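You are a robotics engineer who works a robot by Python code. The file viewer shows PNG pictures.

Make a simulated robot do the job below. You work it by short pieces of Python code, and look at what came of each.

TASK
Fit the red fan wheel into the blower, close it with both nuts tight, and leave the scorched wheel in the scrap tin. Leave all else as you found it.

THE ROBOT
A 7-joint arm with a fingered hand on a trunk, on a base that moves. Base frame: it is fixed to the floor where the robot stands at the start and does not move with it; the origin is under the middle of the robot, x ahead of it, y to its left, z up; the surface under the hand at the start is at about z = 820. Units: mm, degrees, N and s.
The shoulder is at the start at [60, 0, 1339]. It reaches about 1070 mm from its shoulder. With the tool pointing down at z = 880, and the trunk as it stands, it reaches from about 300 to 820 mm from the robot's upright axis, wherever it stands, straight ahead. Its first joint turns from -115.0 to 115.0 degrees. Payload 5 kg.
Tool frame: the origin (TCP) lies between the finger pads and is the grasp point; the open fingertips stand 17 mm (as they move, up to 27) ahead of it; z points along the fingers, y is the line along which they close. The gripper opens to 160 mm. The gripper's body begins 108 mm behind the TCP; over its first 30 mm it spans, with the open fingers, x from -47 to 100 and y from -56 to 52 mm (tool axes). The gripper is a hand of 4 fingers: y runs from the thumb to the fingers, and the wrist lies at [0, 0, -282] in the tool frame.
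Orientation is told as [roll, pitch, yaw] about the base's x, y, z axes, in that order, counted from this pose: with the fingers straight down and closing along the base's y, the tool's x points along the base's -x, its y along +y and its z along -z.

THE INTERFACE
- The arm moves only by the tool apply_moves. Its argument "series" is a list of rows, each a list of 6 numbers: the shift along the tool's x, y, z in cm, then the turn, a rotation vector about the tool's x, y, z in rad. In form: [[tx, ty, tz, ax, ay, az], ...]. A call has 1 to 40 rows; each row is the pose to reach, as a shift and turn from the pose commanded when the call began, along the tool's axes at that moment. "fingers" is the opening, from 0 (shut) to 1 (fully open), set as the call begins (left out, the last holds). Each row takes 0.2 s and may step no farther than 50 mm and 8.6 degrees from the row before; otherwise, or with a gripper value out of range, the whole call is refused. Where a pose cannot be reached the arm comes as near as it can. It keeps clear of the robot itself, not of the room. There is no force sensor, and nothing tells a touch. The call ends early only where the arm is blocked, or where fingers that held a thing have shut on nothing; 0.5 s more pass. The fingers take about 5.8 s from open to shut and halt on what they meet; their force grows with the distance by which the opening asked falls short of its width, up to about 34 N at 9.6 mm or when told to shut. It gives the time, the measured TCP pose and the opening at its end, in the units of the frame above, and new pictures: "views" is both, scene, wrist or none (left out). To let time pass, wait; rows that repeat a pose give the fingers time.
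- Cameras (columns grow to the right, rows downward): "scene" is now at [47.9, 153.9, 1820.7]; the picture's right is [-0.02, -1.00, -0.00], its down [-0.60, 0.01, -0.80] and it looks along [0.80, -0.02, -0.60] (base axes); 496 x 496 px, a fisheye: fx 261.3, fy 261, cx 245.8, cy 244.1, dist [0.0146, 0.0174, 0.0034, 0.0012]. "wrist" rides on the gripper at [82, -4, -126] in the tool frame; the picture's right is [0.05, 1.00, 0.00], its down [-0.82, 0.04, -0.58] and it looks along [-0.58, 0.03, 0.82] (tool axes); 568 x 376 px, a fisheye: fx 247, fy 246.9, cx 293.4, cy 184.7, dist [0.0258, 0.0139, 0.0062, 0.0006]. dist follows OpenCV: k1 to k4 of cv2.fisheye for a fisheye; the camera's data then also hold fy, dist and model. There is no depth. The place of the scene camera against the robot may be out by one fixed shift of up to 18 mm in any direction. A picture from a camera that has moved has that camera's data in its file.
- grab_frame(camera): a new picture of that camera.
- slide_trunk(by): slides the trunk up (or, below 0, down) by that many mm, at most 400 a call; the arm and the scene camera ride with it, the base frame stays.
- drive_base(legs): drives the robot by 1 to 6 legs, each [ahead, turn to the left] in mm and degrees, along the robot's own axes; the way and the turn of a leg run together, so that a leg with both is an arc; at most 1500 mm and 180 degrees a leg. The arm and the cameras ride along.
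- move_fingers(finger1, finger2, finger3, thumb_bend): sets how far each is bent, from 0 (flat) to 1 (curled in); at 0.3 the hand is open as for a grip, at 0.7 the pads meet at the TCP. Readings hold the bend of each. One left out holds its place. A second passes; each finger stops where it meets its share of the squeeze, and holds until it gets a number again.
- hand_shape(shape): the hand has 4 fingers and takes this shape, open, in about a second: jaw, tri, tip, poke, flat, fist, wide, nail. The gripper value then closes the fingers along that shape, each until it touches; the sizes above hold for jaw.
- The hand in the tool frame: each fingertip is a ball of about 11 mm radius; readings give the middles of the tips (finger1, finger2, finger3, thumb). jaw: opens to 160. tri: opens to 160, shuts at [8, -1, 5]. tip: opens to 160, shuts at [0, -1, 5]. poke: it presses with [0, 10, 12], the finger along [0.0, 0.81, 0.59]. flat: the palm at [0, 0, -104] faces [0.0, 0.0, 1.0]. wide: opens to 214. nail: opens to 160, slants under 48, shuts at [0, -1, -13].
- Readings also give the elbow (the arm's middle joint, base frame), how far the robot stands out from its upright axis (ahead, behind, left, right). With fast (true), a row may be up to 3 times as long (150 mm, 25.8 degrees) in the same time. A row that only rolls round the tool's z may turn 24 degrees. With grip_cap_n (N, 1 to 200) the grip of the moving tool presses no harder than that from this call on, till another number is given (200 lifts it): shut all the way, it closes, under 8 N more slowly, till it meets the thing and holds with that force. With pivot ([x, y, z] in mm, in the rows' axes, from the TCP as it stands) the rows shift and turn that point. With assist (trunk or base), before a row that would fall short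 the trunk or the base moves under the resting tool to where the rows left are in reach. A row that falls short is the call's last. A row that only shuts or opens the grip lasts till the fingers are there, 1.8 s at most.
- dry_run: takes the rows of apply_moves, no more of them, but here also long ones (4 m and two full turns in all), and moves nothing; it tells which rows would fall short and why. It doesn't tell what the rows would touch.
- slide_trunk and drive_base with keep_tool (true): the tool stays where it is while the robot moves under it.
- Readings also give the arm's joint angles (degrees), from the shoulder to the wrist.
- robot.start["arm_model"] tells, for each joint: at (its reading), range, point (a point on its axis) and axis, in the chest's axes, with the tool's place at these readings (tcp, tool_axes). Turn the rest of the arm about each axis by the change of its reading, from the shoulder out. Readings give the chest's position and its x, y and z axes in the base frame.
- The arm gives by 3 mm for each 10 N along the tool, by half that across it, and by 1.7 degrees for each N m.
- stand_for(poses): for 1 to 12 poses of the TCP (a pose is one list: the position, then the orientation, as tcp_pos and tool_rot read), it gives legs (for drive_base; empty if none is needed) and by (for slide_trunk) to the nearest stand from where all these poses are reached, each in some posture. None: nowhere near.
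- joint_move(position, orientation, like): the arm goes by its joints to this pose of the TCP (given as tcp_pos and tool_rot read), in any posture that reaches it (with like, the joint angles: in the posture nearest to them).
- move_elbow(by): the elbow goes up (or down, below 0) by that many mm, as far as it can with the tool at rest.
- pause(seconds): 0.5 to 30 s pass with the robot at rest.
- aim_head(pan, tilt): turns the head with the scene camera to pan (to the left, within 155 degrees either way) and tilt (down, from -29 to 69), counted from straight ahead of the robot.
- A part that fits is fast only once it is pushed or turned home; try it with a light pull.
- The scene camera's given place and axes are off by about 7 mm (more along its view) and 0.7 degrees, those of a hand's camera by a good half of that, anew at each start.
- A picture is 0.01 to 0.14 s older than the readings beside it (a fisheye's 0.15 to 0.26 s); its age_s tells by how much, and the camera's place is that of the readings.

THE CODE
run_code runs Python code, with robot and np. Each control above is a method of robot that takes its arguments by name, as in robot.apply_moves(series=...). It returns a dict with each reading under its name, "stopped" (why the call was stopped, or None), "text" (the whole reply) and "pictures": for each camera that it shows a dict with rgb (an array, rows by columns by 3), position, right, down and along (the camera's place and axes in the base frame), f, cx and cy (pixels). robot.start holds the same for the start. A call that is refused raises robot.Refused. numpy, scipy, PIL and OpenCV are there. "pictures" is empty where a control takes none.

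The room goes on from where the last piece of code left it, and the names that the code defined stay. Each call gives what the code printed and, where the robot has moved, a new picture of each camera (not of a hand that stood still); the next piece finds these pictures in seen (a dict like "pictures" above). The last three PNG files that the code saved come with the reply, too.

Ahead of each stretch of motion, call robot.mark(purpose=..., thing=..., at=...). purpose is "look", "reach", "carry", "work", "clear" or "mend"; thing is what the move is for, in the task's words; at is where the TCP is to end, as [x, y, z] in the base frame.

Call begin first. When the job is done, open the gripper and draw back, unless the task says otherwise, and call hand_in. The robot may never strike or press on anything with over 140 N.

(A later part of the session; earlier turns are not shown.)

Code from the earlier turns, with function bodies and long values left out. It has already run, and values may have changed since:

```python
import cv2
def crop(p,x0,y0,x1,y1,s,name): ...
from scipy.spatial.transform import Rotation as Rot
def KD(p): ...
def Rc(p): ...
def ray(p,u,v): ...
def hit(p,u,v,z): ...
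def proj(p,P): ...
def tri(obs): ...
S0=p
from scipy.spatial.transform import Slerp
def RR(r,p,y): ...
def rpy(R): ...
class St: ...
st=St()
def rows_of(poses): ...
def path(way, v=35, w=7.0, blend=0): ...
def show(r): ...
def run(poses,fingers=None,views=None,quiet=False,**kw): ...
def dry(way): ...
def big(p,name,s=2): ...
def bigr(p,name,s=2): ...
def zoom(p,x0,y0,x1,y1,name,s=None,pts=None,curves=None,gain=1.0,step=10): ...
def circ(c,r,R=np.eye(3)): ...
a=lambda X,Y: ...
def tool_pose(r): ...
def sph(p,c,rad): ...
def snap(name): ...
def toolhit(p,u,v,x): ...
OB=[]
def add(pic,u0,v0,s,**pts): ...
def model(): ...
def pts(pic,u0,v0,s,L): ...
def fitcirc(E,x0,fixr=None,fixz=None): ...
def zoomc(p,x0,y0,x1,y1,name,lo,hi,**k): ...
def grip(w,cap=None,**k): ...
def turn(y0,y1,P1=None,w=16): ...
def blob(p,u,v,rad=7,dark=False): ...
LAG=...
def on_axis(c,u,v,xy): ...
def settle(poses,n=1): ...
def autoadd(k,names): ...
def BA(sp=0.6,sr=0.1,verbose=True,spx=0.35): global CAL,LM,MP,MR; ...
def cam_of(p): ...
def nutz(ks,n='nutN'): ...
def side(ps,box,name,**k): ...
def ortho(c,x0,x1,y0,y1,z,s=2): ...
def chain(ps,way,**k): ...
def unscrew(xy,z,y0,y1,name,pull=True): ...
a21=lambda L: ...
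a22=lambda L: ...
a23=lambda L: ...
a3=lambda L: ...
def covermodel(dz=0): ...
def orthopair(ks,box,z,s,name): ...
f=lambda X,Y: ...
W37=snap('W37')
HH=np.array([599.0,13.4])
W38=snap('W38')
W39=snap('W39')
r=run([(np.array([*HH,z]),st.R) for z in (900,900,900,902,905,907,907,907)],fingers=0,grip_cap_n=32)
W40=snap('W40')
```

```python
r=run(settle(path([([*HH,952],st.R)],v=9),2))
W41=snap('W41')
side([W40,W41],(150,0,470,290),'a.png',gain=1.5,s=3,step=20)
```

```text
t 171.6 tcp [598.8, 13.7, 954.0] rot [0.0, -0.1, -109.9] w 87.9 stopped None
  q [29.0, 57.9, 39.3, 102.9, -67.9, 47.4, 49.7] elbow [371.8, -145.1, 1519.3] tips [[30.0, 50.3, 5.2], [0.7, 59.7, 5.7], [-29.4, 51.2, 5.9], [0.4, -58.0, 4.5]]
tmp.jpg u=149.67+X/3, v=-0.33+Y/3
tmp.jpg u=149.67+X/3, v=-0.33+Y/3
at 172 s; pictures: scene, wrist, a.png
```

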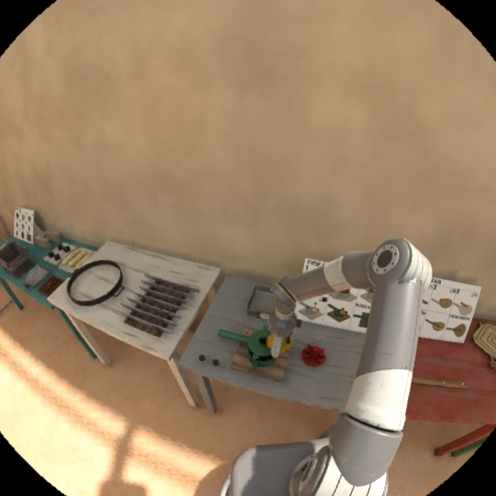

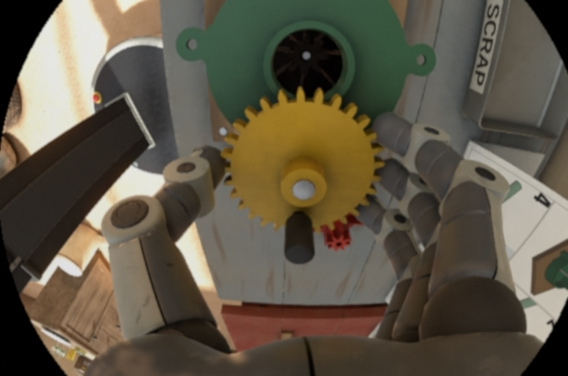

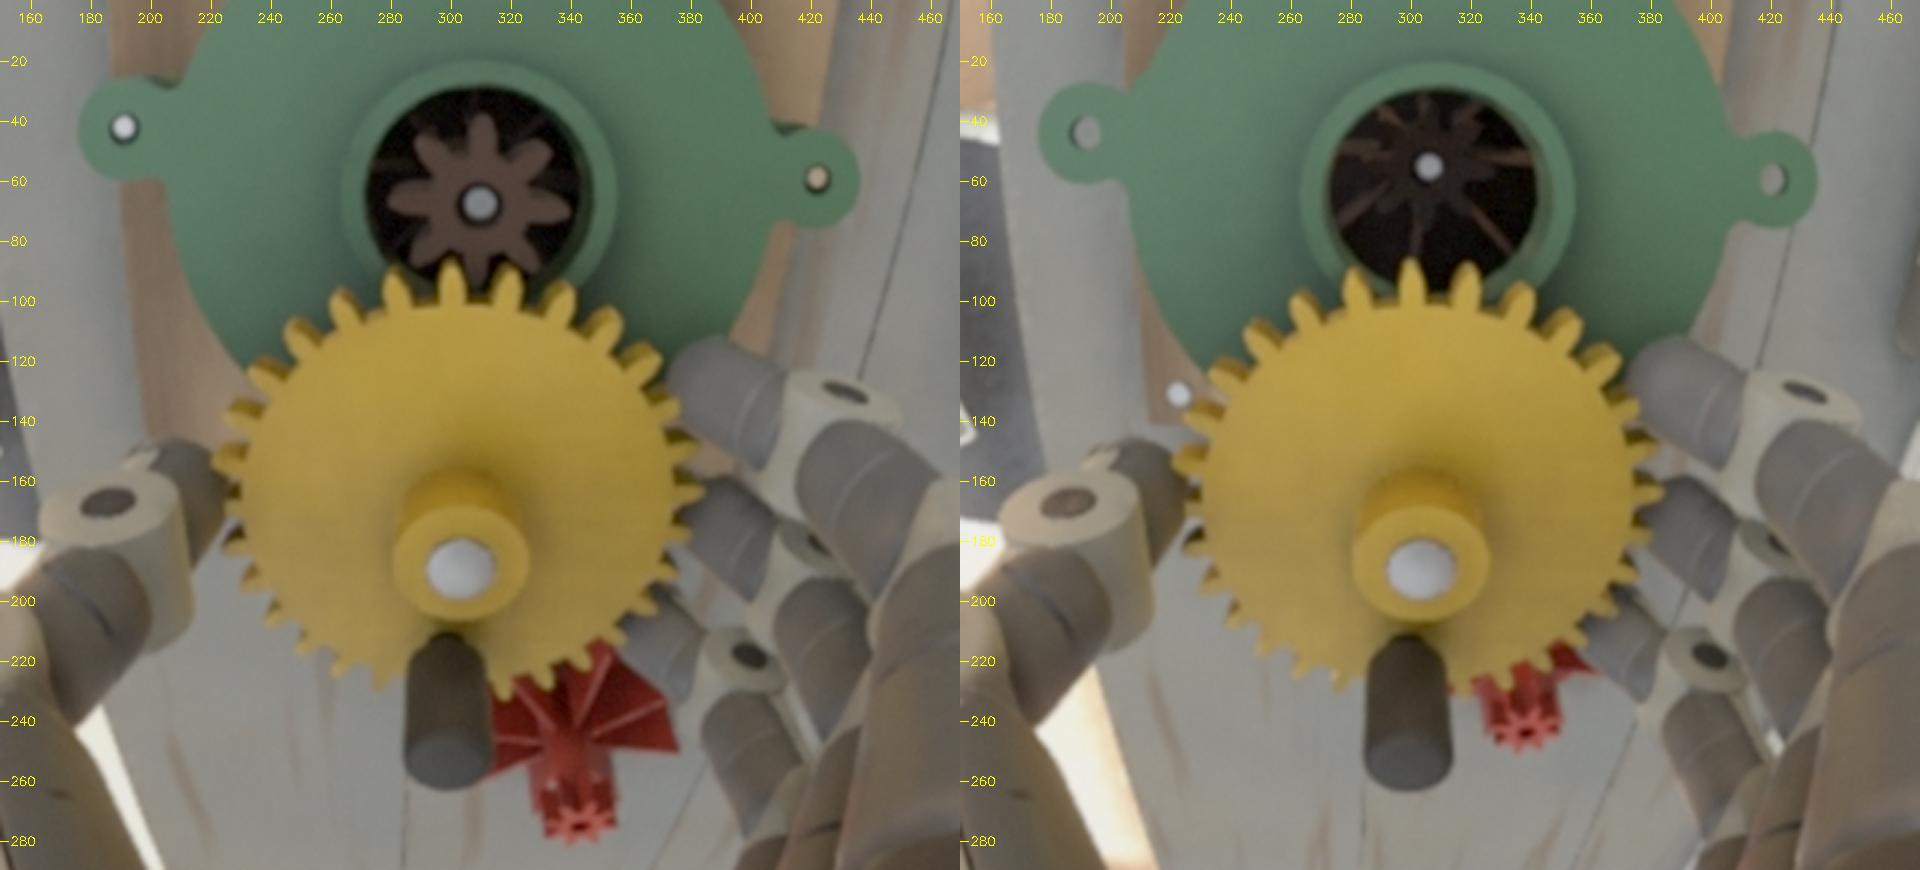

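```python
def spath(way,v=25,w=7,blend=1.0,ramp=3):
    Ps=[st.P]+[np.array(a,float) for a,b in way]; Rs=[st.R]+[b for a,b in way]
    L=[max(np.linalg.norm(Ps[i+1]-Ps[i])/v,np.degrees(Rot.from_matrix(Rs[i].T@Rs[i+1]).magnitude())/w,1e-6) for i in range(len(way))]
    s=np.r_[0,np.cumsum(L)]; T=s[-1]; n=1
    while True:
        i=np.arange(n); sp=np.minimum(1,np.minimum(i+1,n-i)/(ramp+1))
        if sp.sum()>=T: break
        n+=1
    ts=np.cumsum(sp)/sp.sum()*T
    sl=Slerp(s,Rot.from_matrix(np.array(Rs))); Pa=np.array(Ps)
    f=lambda t:np.array([np.interp(t,s,Pa[:,k]) for k in range(3)]); out=[]
    for t in ts:
        t=min(t,T); b=min(blend,t,T-t)
        out.append((np.mean([f(t+x) for x in np.linspace(-b,b,9)],0),sl(t).as_matrix()))
    return out
D_=np.array([455.,-298])
r=run(settle(spath([([462,-275,952],st.R),([*D_,915],st.R),([*D_,848],st.R)],v=28,blend=1.2),1))
W42=snap('W42')
side([W41,W42],(150,0,470,290),'a.png',gain=1.5,s=3,step=20)
```

```text
t 175.9 tcp [453.1, -295.6, 847.2] rot [0.0, -0.1, -109.7] w 87.9 stopped None
  q [60.7, 64.9, 27.5, 105.6, -73.7, 31.7, 26.4] elbow [252.9, -308.7, 1470.2] tips [[30.0, 50.3, 5.2], [0.7, 59.7, 5.7], [-29.4, 51.2, 5.9], [0.4, -58.0, 4.5]]
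tmp.jpg u=149.67+X/3, v=-0.33+Y/3
tmp.jpg u=149.67+X/3, v=-0.33+Y/3
at 176 s; pictures: scene, wrist, a.png
```

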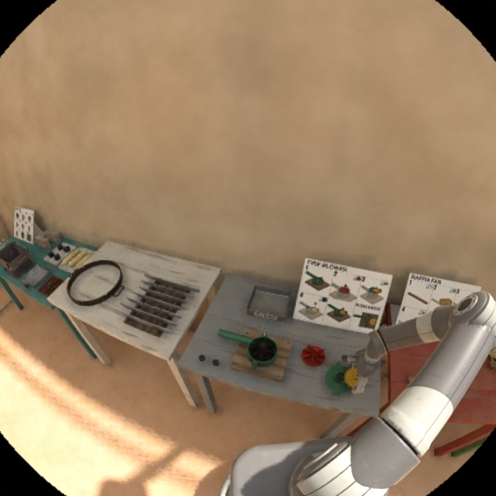

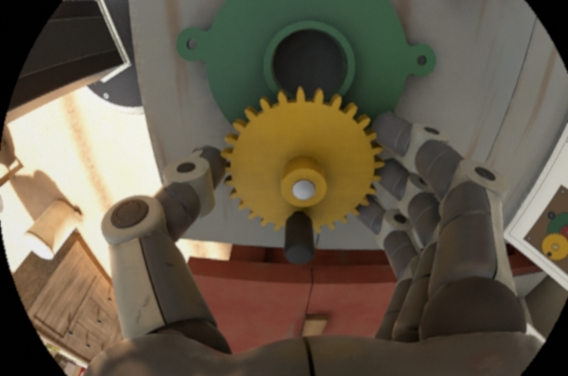

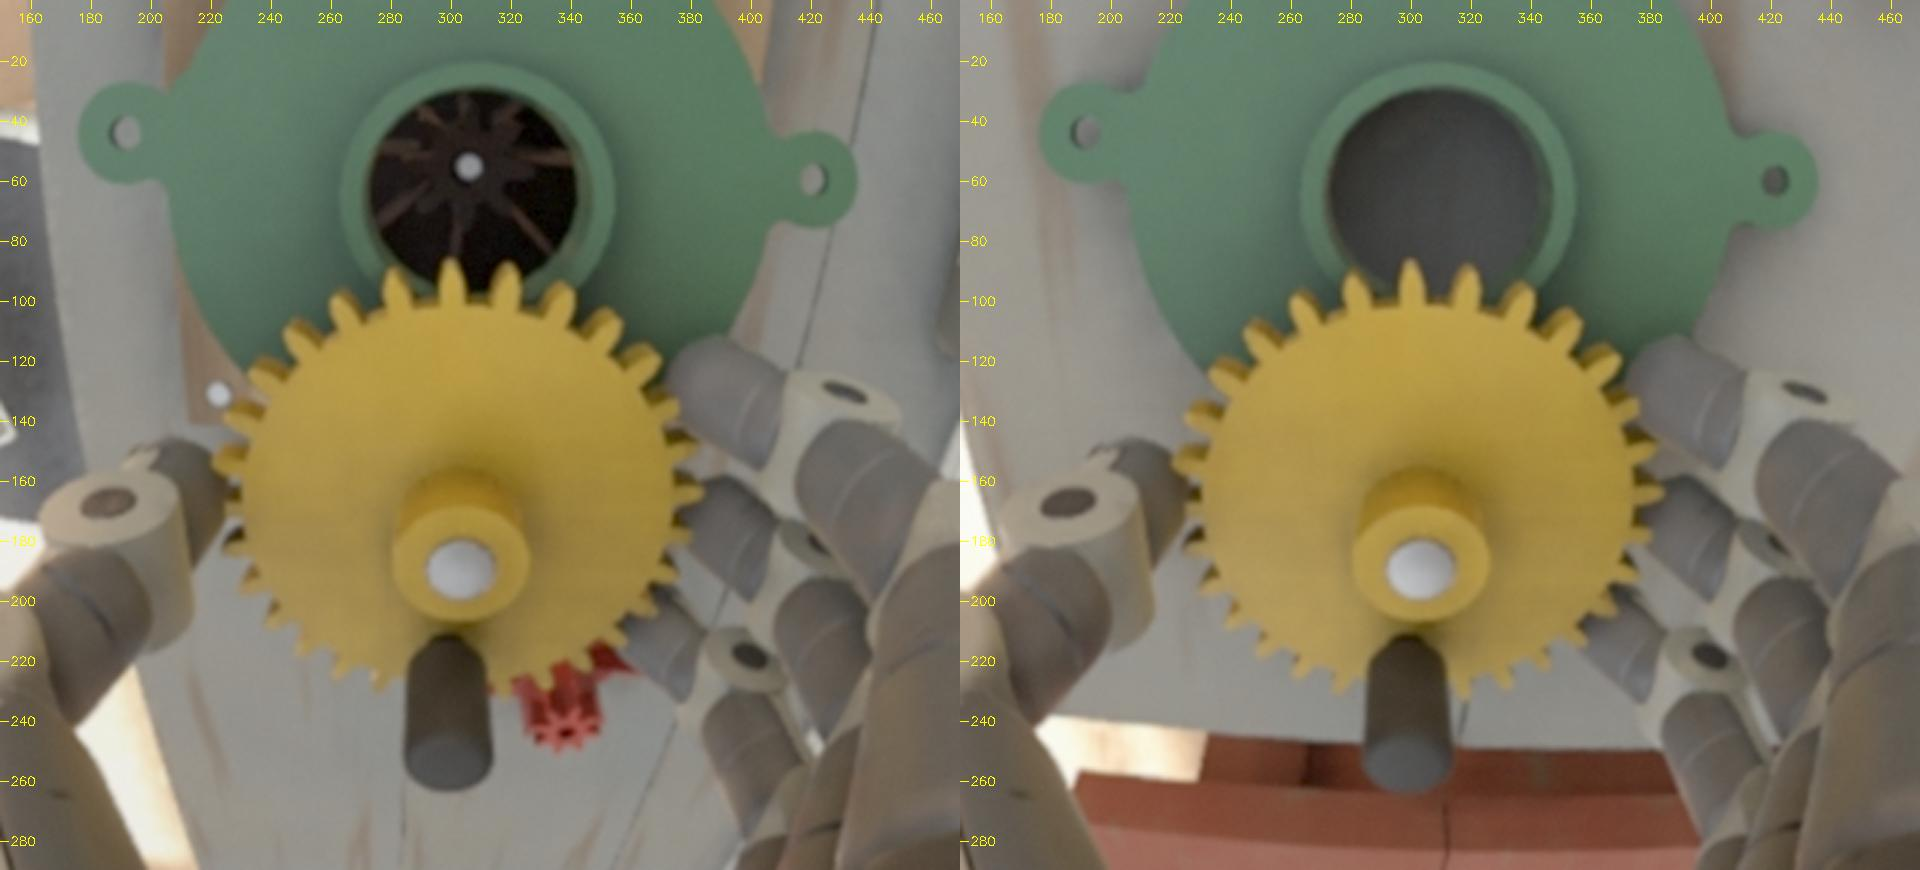

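```python
r=run([(np.array([*D_,z]),st.R) for z in (844,840,837,835,834,834,834)])
W43=snap('W43'); print(cam_of(W43)['P'])
for q in (W38,W42,W43): print('hub',blob(q,303,189,14))
side([W42,W43],(150,0,470,290),'a.png',gain=1.5,s=3,step=20)
```

```text
t 177.4 tcp [456.2, -296.7, 836.0] rot [0.1, 0.0, -109.9] w 87.9 stopped None
  q [60.0, 66.5, 26.7, 104.3, -74.0, 31.0, 26.8] elbow [261.6, -311.7, 1461.0] tips [[30.0, 50.3, 5.2], [0.7, 59.7, 5.7], [-29.4, 51.2, 5.9], [0.4, -58.0, 4.5]]
[ 457.07 -299.1   835.05]
hub (np.float64(301.7501068461856), np.float64(191.26725274497562))
hub (np.float64(302.23339617865525), np.float64(190.02715441619316))
hub (np.float64(302.12967633459436), np.float64(190.72352783828197))
tmp.jpg u=149.67+X/3, v=-0.33+Y/3
tmp.jpg u=149.67+X/3, v=-0.33+Y/3
at 177 s; pictures: scene, wrist, a.png
```

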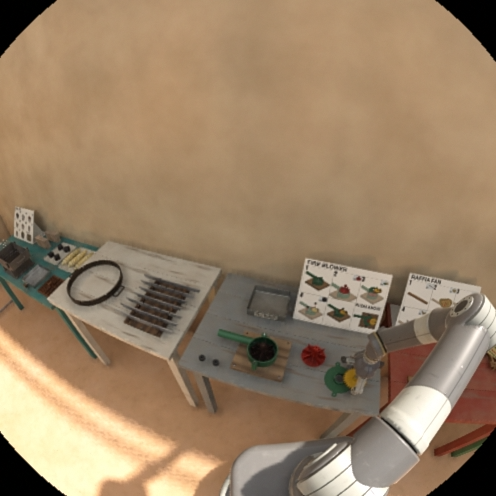

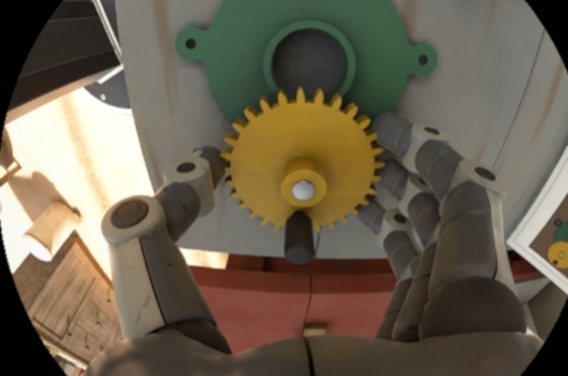

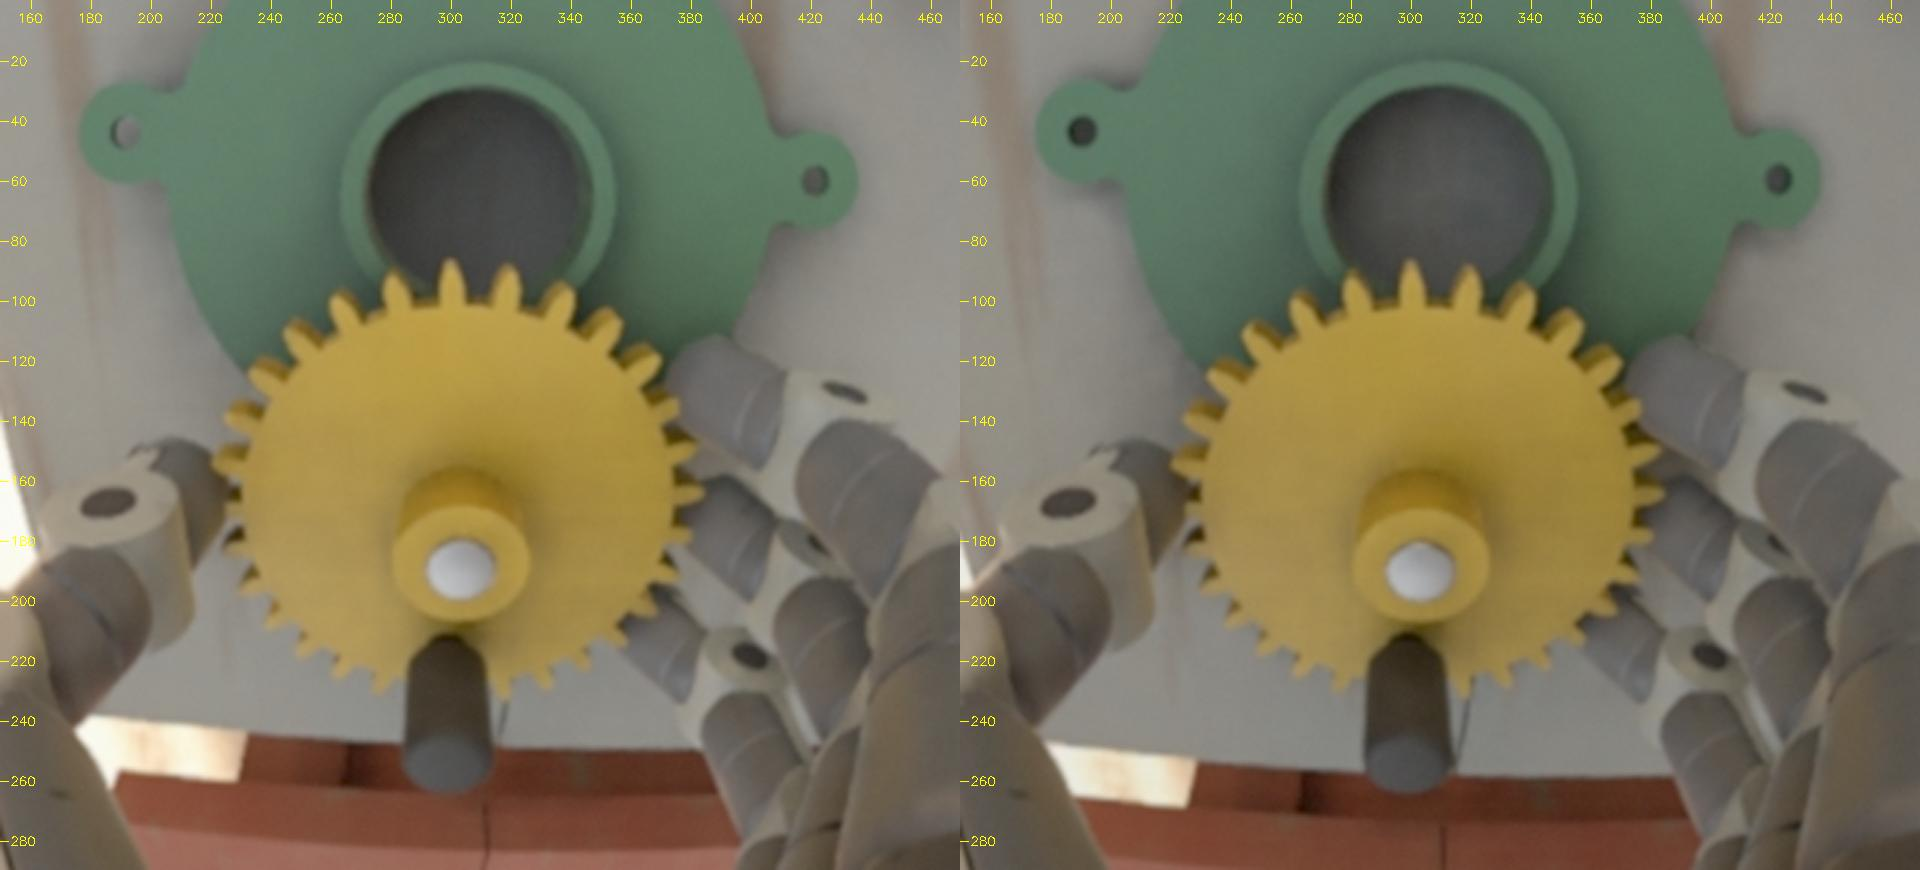

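```python
r=run([(np.array([*D_,z]),st.R) for z in (833,832.6)],quiet=True)
robot.mark(purpose='clear',thing='blower cover',at=[*D_,900])
r=grip(122)
W44=snap('W44'); print(cam_of(W44)['P'],blob(W44,303,191,14))
w2=lambda X,Y:(CAL['W2'],567.3-X/2.5,375.3-Y/2.5); h2=lambda k,X,Y:(CAL[k],X/2-.25,Y/2-.25)
T1=tri([h2('W24',258,314),h2('W21',682,500),w2(710,314)]);T2=tri([h2('W24',497,540),h2('W21',912,328),w2(443,314)]);T3=tri([h2('W24',150,432),w2(706,195)])
print(T1,T2,T3,hit(*w2(497,195),T1[0][2]),hit(*w2(706,195),T1[0][2]))
TC=(T2[0]+T3[0])/2; print('tin centre',TC)
Rw=RR(0,-22,2)
dry([([*D_,910],st.R),([620,71,930],Rw),([620,71,893],Rw),([620,71,990],Rw),([*TC[:2],945],Rw),([*TC[:2],866],Rw)])
```

```text
t 179.5 tcp [454.3, -297.2, 832.9] rot [0.1, 0.0, -109.9] w 120.9 stopped None
  q [60.1, 66.7, 26.6, 104.2, -74.0, 30.8, 26.8] elbow [258.3, -309.5, 1458.9] tips [[30.2, 70.6, 6.0], [0.3, 72.5, 7.0], [-29.8, 70.5, 6.1], [-0.3, -73.7, 3.8]]
[ 455.3  -299.31  833.11] (np.float64(301.1494715397535), np.float64(187.8374421766417))
(array([804.55, -51.64, 842.18]), [array([-1.5, -1.9]), array([0.3, 0.5]), array([ 1.4, -0.3])]) (array([861.6 , 126.16, 841.59]), [array([-0.3, -0.3]), array([-0. ,  0.2]), array([ 0.3, -0.1])]) (array([1119.83, -148.67,  754.08]), [array([-1.1, -0.6]), array([ 0.9, -0.2])]) [1026.11   77.94  842.18] [ 965.57 -100.73  842.18]
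tin centre [990.72 -11.25 797.83]
would fall short: row 5, 6 (row 5: the arm is stretched; short by 52.0 mm and 0.0 degrees; no clear posture reaches the last pose from here; it does with the base 100.0 mm ahead and 0.0 to the left and the trunk moved by -150.0; with assist the robot looks for a place from which the rows are in reach)
fingertips at the last pose, as now bent (base frame): [[962.0, 60.0, 850.0], [990.0, 62.0, 860.0], [1018.0, 62.0, 872.0], [994.0, -84.0, 863.0]]
at 180 s; pictures: scene, wrist
```

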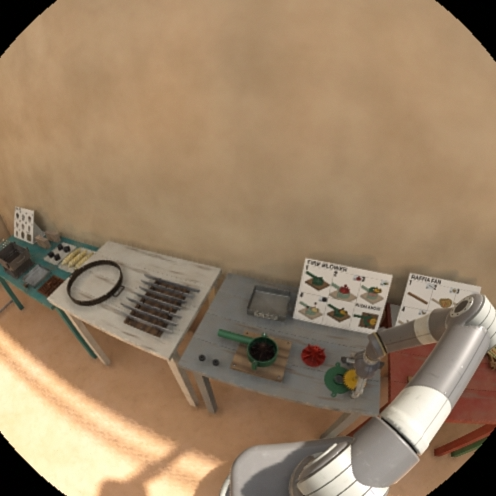

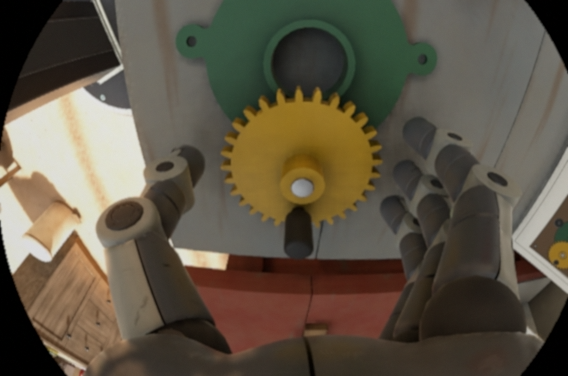

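```python
for X,Y in [(338,262),(402,88),(685,133),(648,318)]: print(hit(S0,205+X/8-.44,275+Y/8-.44,842))
print('scene check nutN',hit(S0,205+396/8-.44,275+685/8-.44,884.5))
TC=np.array([902.,14])
dry([([*D_,910],st.R),([620,71,930],Rw),([620,71,893],Rw),([620,71,990],Rw),([*TC,945],Rw),([*TC,866],Rw),([TC[0]+15,TC[1],866],Rw)])
robot.mark(purpose='reach',thing='scorched wheel',at=[620,71,893])
st.last=robot.hand_shape(shape='tip')
r=run(settle(spath([([*D_,900],st.R),([480,-270,935],RR(0,0,-95)),([590,-150,935],RR(0,0,-50))],v=30,w=8.4,blend=1.0,ramp=2),2),fingers=100/160)
W45=snap('W45'); LAG['W45']=[.5,.5,0,0,0,.3]; big(W45,'a.png')
```

```text
[848.53 131.39 842.  ]
[993.64  86.23 842.  ]
[946.76 -93.04 842.  ]
[798.67 -49.65 842.  ]
scene check nutN [539.81 110.82 884.5 ]
every row is in reach
fingertips at the last pose, as now bent (base frame): [[888.0, 85.0, 850.0], [916.0, 87.0, 860.0], [944.0, 87.0, 872.0], [920.0, -59.0, 863.0]]
t 183.6 tcp [589.8, -148.9, 937.6] rot [-0.4, 0.0, -49.9] w 99.8 stopped None
  q [47.8, 62.8, 42.6, 99.7, -74.1, 51.2, -26.5] elbow [317.7, -245.7, 1490.2] tips [[30.2, 124.4, -15.2], [-0.6, 60.1, 6.2], [-29.7, 124.2, -14.9], [0.1, -63.5, 4.2]]
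at 184 s; pictures: scene, wrist, a.png
```

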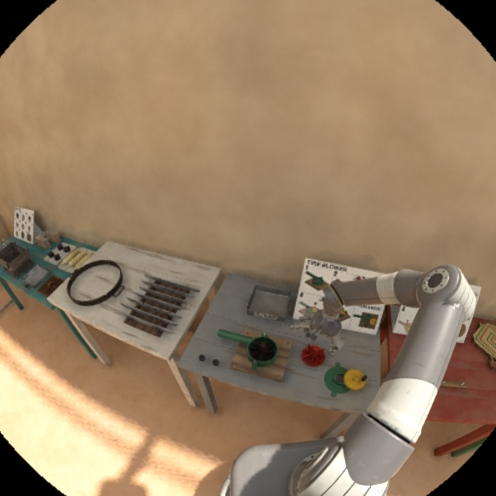

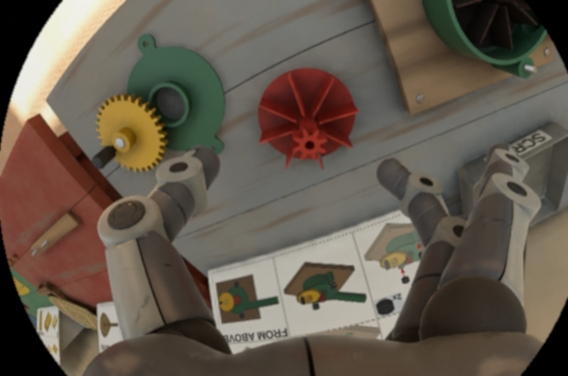

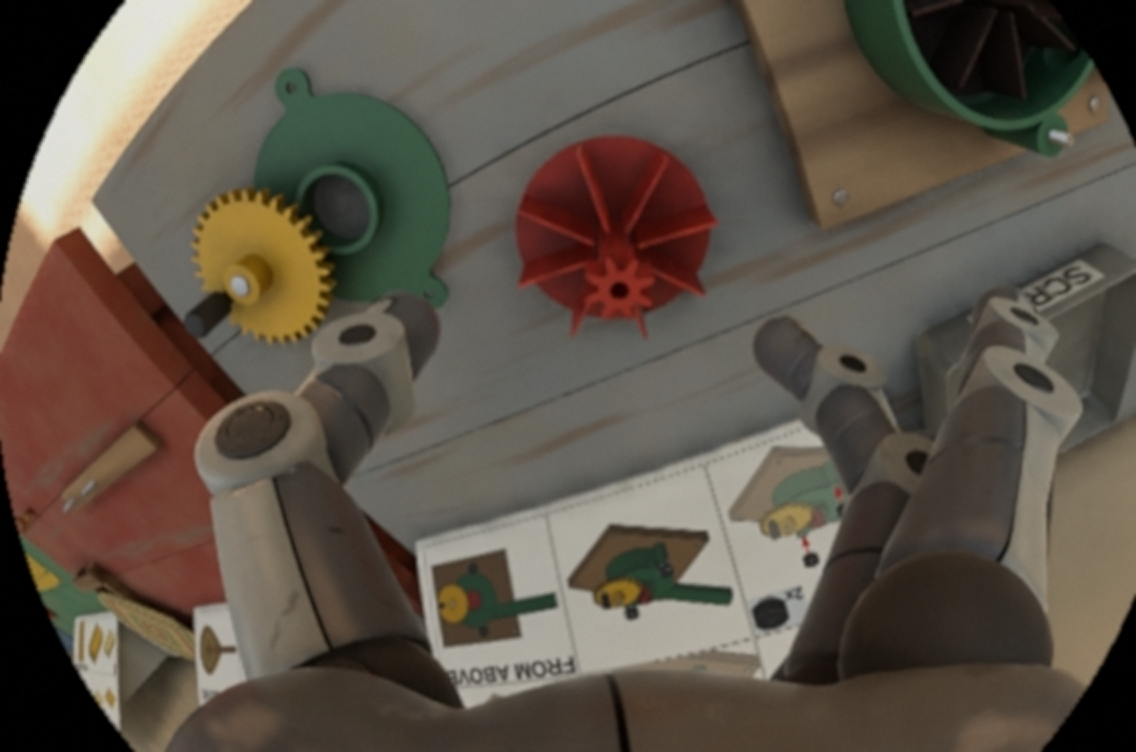

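```python
autoadd('W45',['s4','red']); autoadd('W40',['axle']); autoadd('W41',['axle','s1']); OB.append(('W40','red',149.67+(1539-960)/3,9.67+797/3)); LAG['W41']=[0,0,1.5,0,0,0]
BA(verbose=False); print(LM['red'],CAL['W45']['P']-W45['cmdP'])
def phase(c,C,n=8,r0=11,r1=15,a0=0,a1=360):
    t=np.radians(np.arange(a0,a1,.5)); rs=np.arange(r0,r1,.5)
    X=np.array(C)+np.stack([np.outer(rs,np.cos(t)),np.outer(rs,np.sin(t)),np.zeros((len(rs),len(t)))],-1)
    uv=proj(c,X).astype(np.float32); g=cv2.remap(c['rgb'].astype(np.float32).sum(2),uv[...,0],uv[...,1],cv2.INTER_LINEAR).mean(0); g-=g.mean()
    return np.degrees(np.angle((g*np.exp(1j*n*t)).sum()))/n
def teeth(C,ph,n=8,r0=8,r1=16.5): return [np.array(C)+np.outer([r0,r1],[np.cos(a),np.sin(a),0]) for a in np.radians(ph+np.arange(n)*360/n)]
for k in ['W8b','W33','W37','W40']: print(k,phase(CAL[k],LM['pin']))
for k in ['W1','W45']: print(k,phase(CAL[k],LM['red']))
zoom(CAL['W45'],280,115,340,175,'a.png',s=10,gain=1.5,curves=teeth(LM['red'],phase(CAL['W45'],LM['red'])))
zoom(CAL['W40'],270,30,350,110,'b.png',s=8,gain=1.5,curves=teeth(LM['pin'],phase(CAL['W40'],LM['pin'])))
```

```text
W45 s4 [419.2  96.8] [ 0.1 -0.1]
W45 red [307.6 143.7] [1.6 1.1]
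W40 axle [308.7  68. ] [ 1.  -0.8]
W41 axle [304.9  53.8] [1.1 1.3]
W41 s1 [222.1 130.4] [0.3 0.6]
rms 0.2416462712782993 [('W2', 'c3', [-1.0, 0.2]), ('W8', 's3', [1.0, 0.2]), ('W8', 'nutF', [0.1, -0.9]), ('W8b', 's3', [0.9, 0.3]), ('W33', 's4', [1.1, 0.7])]
[ 605.16 -153.71  872.46] [ 1.48 -0.59  1.02]
W8b -19.38294389702269
W33 -13.594422803823441
W37 -16.59687120429175
W40 22.130956735990917
W1 19.251377634153055
W45 18.31008312641549
a.png u=279.55+X/10, v=114.55+Y/10
b.png u=269.56+X/8, v=29.56+Y/8
at 184 s; pictures: a.png, b.png
```

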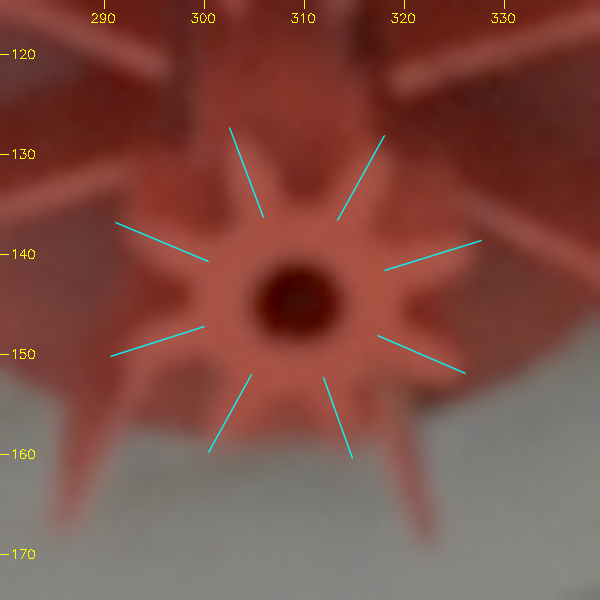

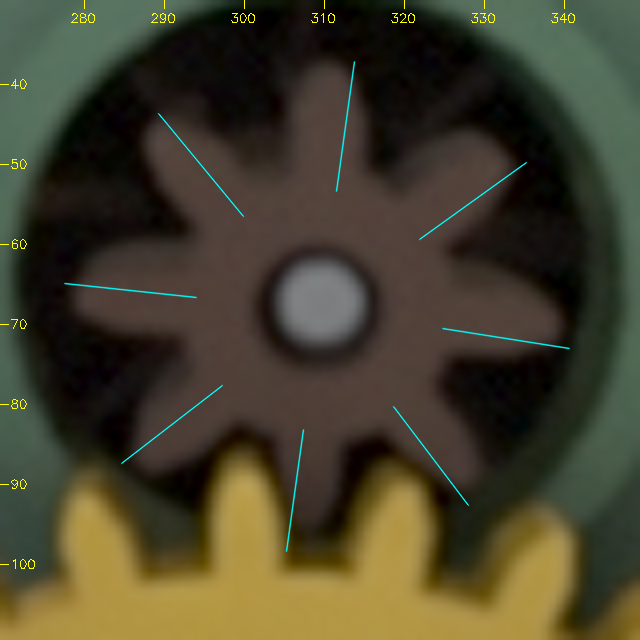

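```python
Rw=RR(0,-22,3)
G=np.array([618.4,71.5,893.5])
r=run(settle(spath([([610,20,945],RR(0,-17,-10)),(G+[0,0,35],Rw),(G+[0,0,22],Rw)],v=28,w=8.4,blend=1.0,ramp=2),2),fingers=48/160)
W46=snap('W46'); LAG['W46']=[0,0,-1,0,0,0]; big(W46,'a.png')
autoadd('W46',['s1','axle']); BA(verbose=False); c=CAL['W46']; print(c['P']-c['cmdP'])
```

```text
t 186.5 tcp [616.8, 70.9, 916.8] rot [-0.2, -22.0, 3.2] w 47.5 stopped None
  q [25.5, 61.1, 38.2, 115.3, -125.7, 36.0, 0.5] elbow [389.7, -130.2, 1497.5] tips [[30.2, 124.4, -15.2], [0.0, 34.1, 6.0], [-29.5, 124.9, -15.1], [-0.1, -35.8, 3.4]]
numpy/_core/fromnumeric.py:3860: RuntimeWarning: Mean of empty slice.
  return _methods._mean(a, axis=axis, dtype=dtype,
numpy/_core/_methods.py:144: RuntimeWarning: invalid value encountered in scalar divide
  ret = ret.dtype.type(ret / rcount)
Traceback (most recent call last):
  File "code66", line 6, in <module>
    autoadd('W46',['s1','axle']); BA(verbose=False); c=CAL['W46']; print(c['P']-c['cmdP'])
    ~~~~~~~^^^^^^^^^^^^^^^^^^^^^
  File "code29", line 8, in autoadd
    b=blob(c,*uv,rad,dark=n.startswith('nut') or n=='red'); print(k,n,np.round(uv,1),np.round(np.array(b)-uv,1)); OB.append((k,n,*b))
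  File "code22", line 6, in blob
    bg=np.median(g[(d>rad)&(d<rad+2)]); w=np.clip((g-bg)/(g[m].max()-bg)-.35,0,.3)*m
                                                          ~~~~~~~~^^
ValueError: zero-size array to reduction operation maximum which has no identity
at 187 s; pictures: scene, wrist, a.png
```

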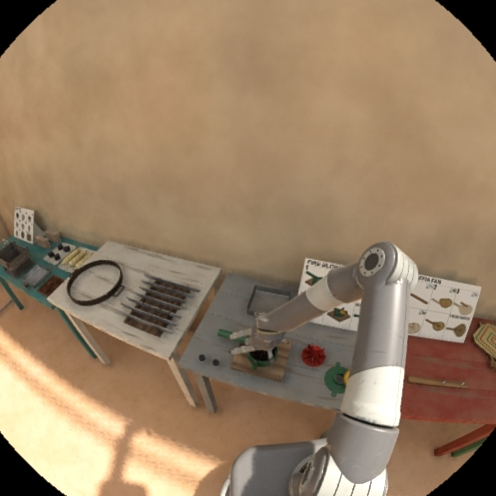

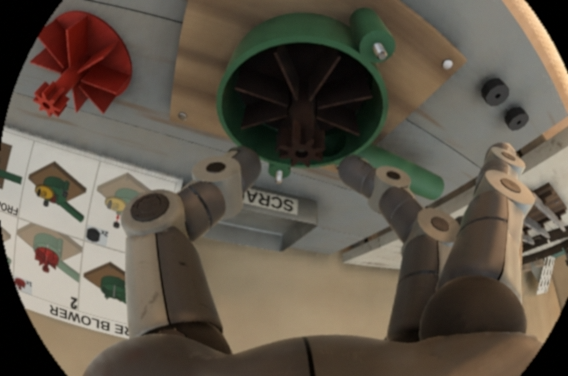

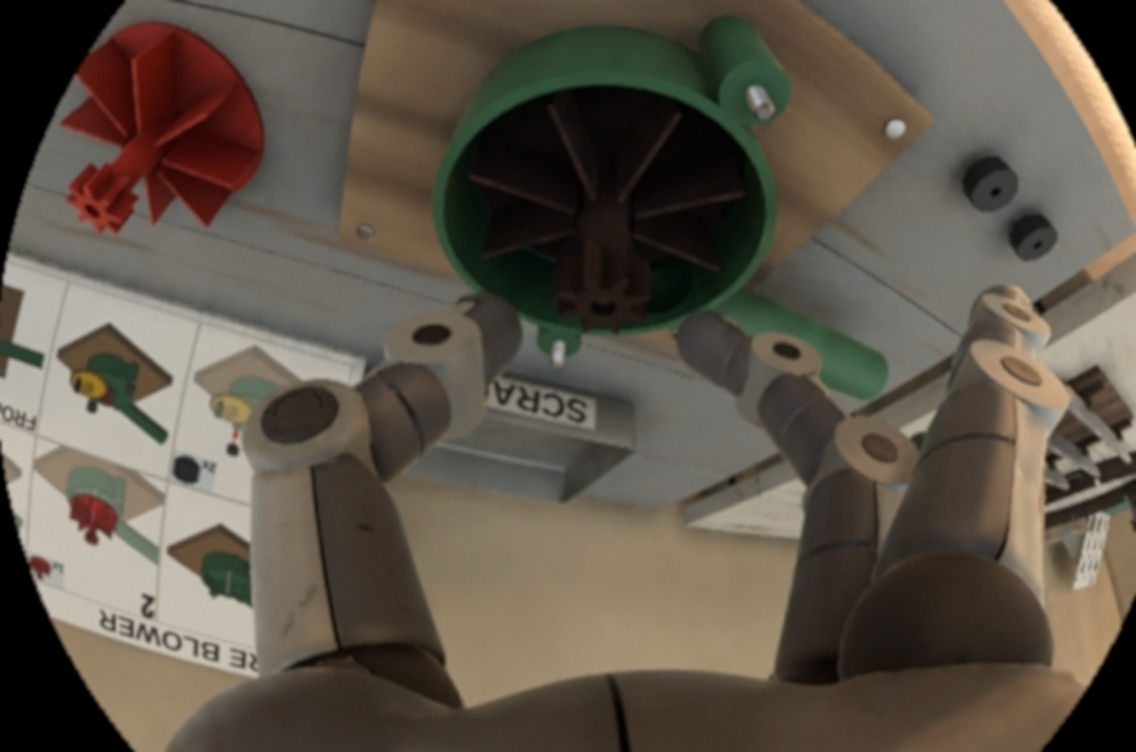

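```python
autoadd('W46',['s2','s4','red']); OB.append(('W46','pin',*blob(W46,301,153,4,True)))
BA(verbose=True); c=CAL['W46']; print(c['P']-c['cmdP'],c['P']-cam_of(W46)['P'],OB[-1])
zoom(c,260,100,345,180,'a.png',gain=2.6,s=11,curves=teeth(LM['pin'],-19)+teeth(LM['pin']-[0,0,18],-19))
zoom(c,25,5,140,125,'b.png',gain=1.6,s=8,curves=teeth(LM['red'],16)+teeth(LM['red']-[0,0,18],16)+[circ(LM['red']-[0,0,70],53)])
```

```text
W46 s2 [449.3  62.7] [-1.6  0.8]
W46 s4 [181.8 114.5] [ 0.9 -0.4]
W46 red [ 44.6 104.6] [1.1 0.5]
cost 120.26118430767826 mount [  79.79   -7.8  -124.08] [ 0.49 -0.26 -0.34]
  axle [620.95  70.75 895.49]
  c1 [490.37   1.09 818.1 ]
  c3 [750.67 140.5  818.14]
  crank [589.12 -18.44 927.68]
  hub [600.05  12.99 910.32]
  nutF [693.78  58.68 884.63]
  nutN [556.74 107.56 884.47]
  pin [620.72  70.59 899.45]
  red [ 605.27 -153.67  872.62]
  s1 [508.44   9.99 820.49]
  s2 [572.93 189.05 820.24]
  s3 [731.77 132.02 820.01]
  s4 [668.04 -47.49 819.13]
rms 0.2483853699547499 [('W2', 'c3', [-1.0, 0.2]), ('W8', 's3', [1.0, 0.2]), ('W8', 'nutF', [0.1, -0.9]), ('W8b', 's3', [1.0, 0.4]), ('W33', 's4', [1.0, 0.5])]
[ 0.86 -1.06  0.37] [-1.28  0.55  0.64] ('W46', 'pin', np.float64(300.66392374124166), np.float64(154.1926022486557))
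a.png u=259.55+X/11, v=99.55+Y/11
b.png u=24.56+X/8, v=4.56+Y/8
at 187 s; pictures: a.png, b.png
```

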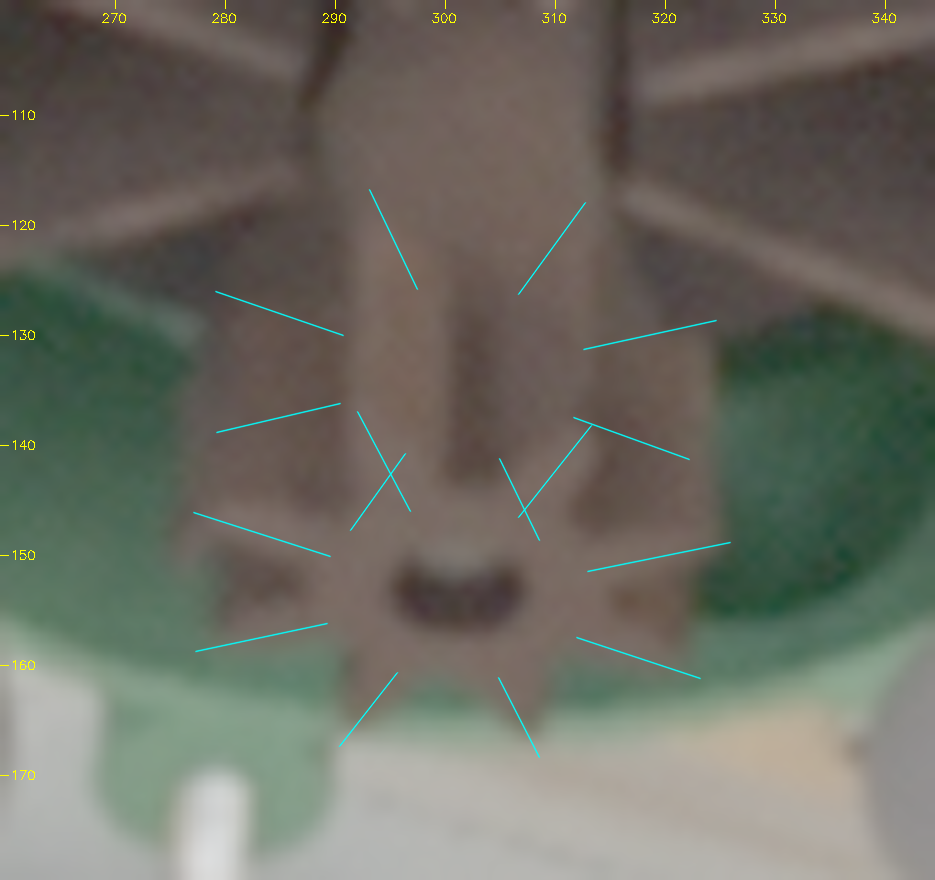

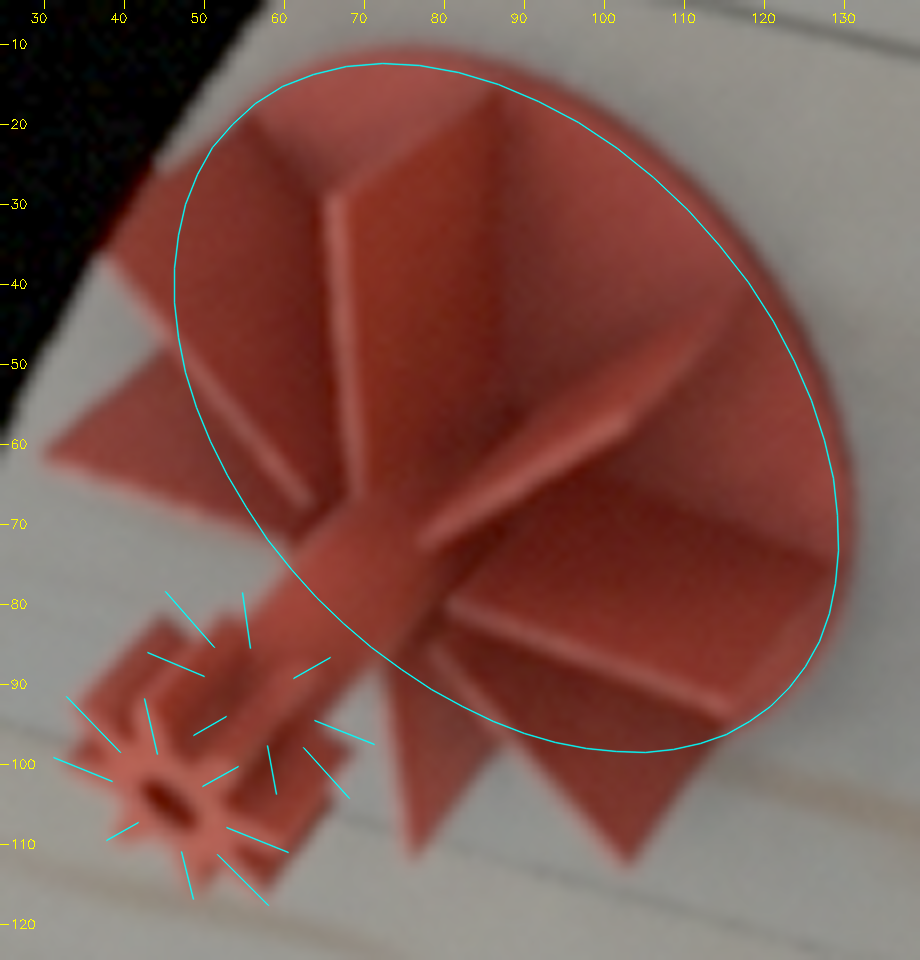

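```python
G=np.array([618.3,71.7,895.])
r=run([(G+[0,0,z],Rw) for z in (15,7,2,0)],quiet=True)
r=grip(0,20)
W47=snap('W47')
robot.mark(purpose='carry',thing='scorched wheel',at=[*TC,870])
r=run([(G+[0,0,z],Rw) for z in (2,6,12,18,24,28,28,28)])
W48=snap('W48')
side([W47,W48],(200,20,410,230),'a.png',gain=2.0,s=4,step=20)
```

```text
t 189.6 tcp [618.9, 71.8, 895.2] rot [-0.2, -22.0, 3.0] w 22.9 stopped None
  q [24.8, 64.1, 37.3, 113.8, -129.0, 36.7, 2.3] elbow [395.1, -127.4, 1479.0] tips [[30.2, 110.8, -3.4], [-0.3, 19.7, 6.1], [-29.9, 111.2, -3.5], [-0.4, -23.7, 4.1]]
t 191.3 tcp [616.5, 73.5, 923.0] rot [-0.2, -22.1, 3.1] w 22.3 stopped None
  q [25.4, 59.9, 38.3, 115.9, -124.5, 35.7, 0.3] elbow [385.8, -127.6, 1502.6] tips [[29.3, 95.8, 4.5], [-0.3, 19.7, 6.1], [-30.2, 93.7, 4.2], [-0.4, -23.7, 4.1]]
tmp.jpg u=199.62+X/4, v=19.62+Y/4
tmp.jpg u=199.62+X/4, v=19.62+Y/4
at 191 s; pictures: scene, wrist, a.png
```

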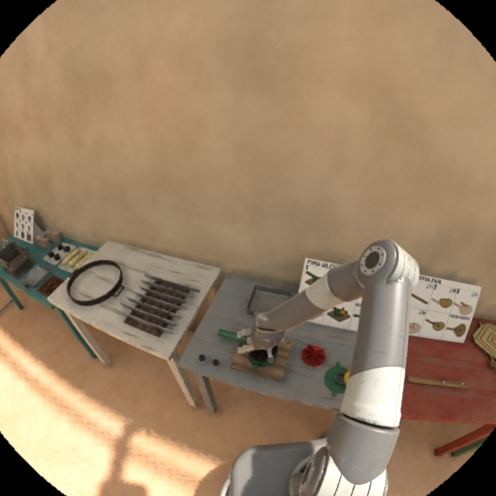

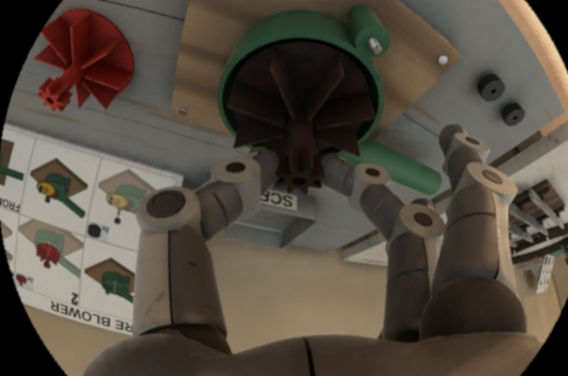

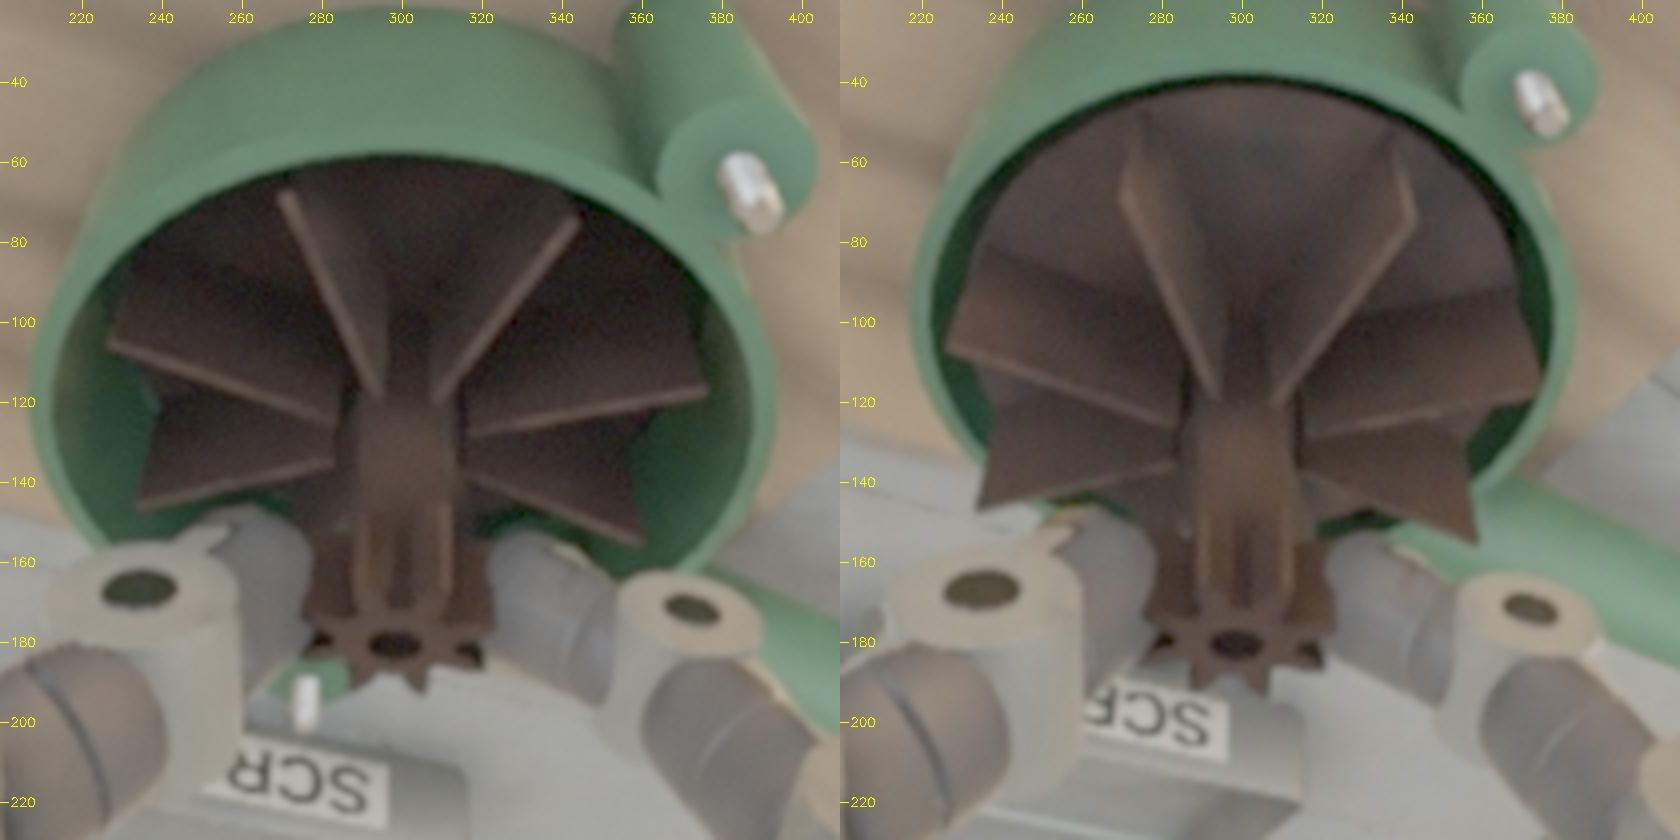

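```python
TC=np.array([900.,14])
ps=[(G+[0,0,z],Rw) for z in (33,42,53,64,75,85)]
def chain(ps,way,f=None,**k):
    P,R=st.P,st.R
    if ps: st.P,st.R=ps[-1]
    out=ps+(f or spath)(way,**k); st.P,st.R=P,R; return out
ps=chain(ps,[(G+[12,-2,92],Rw),([860,22,965],Rw),([*TC,935],Rw)],v=30,blend=1,ramp=2)
r=run(settle(ps,2))
W49=snap('W49'); c=cam_of(W49)
zoom(c,0,0,568,376,'a.png',s=2,gain=1.4,step=20,curves=[circ([*(TC+[2.5,-1]),803],53),np.array([T1[0],T2[0]])])
```

```text
t 195.9 tcp [899.1, 13.6, 936.7] rot [-0.2, -22.0, 2.9] w 22.3 stopped None
  q [16.5, 84.7, 46.5, 46.9, -75.8, 50.5, -81.2] elbow [437.7, -83.6, 1346.0] tips [[30.2, 95.5, 5.2], [-0.3, 19.7, 6.1], [-30.7, 93.6, 4.8], [0.2, -22.6, 3.0]]
a.png u=-0.25+X/2, v=-0.25+Y/2
at 196 s; pictures: scene, wrist, a.png
```

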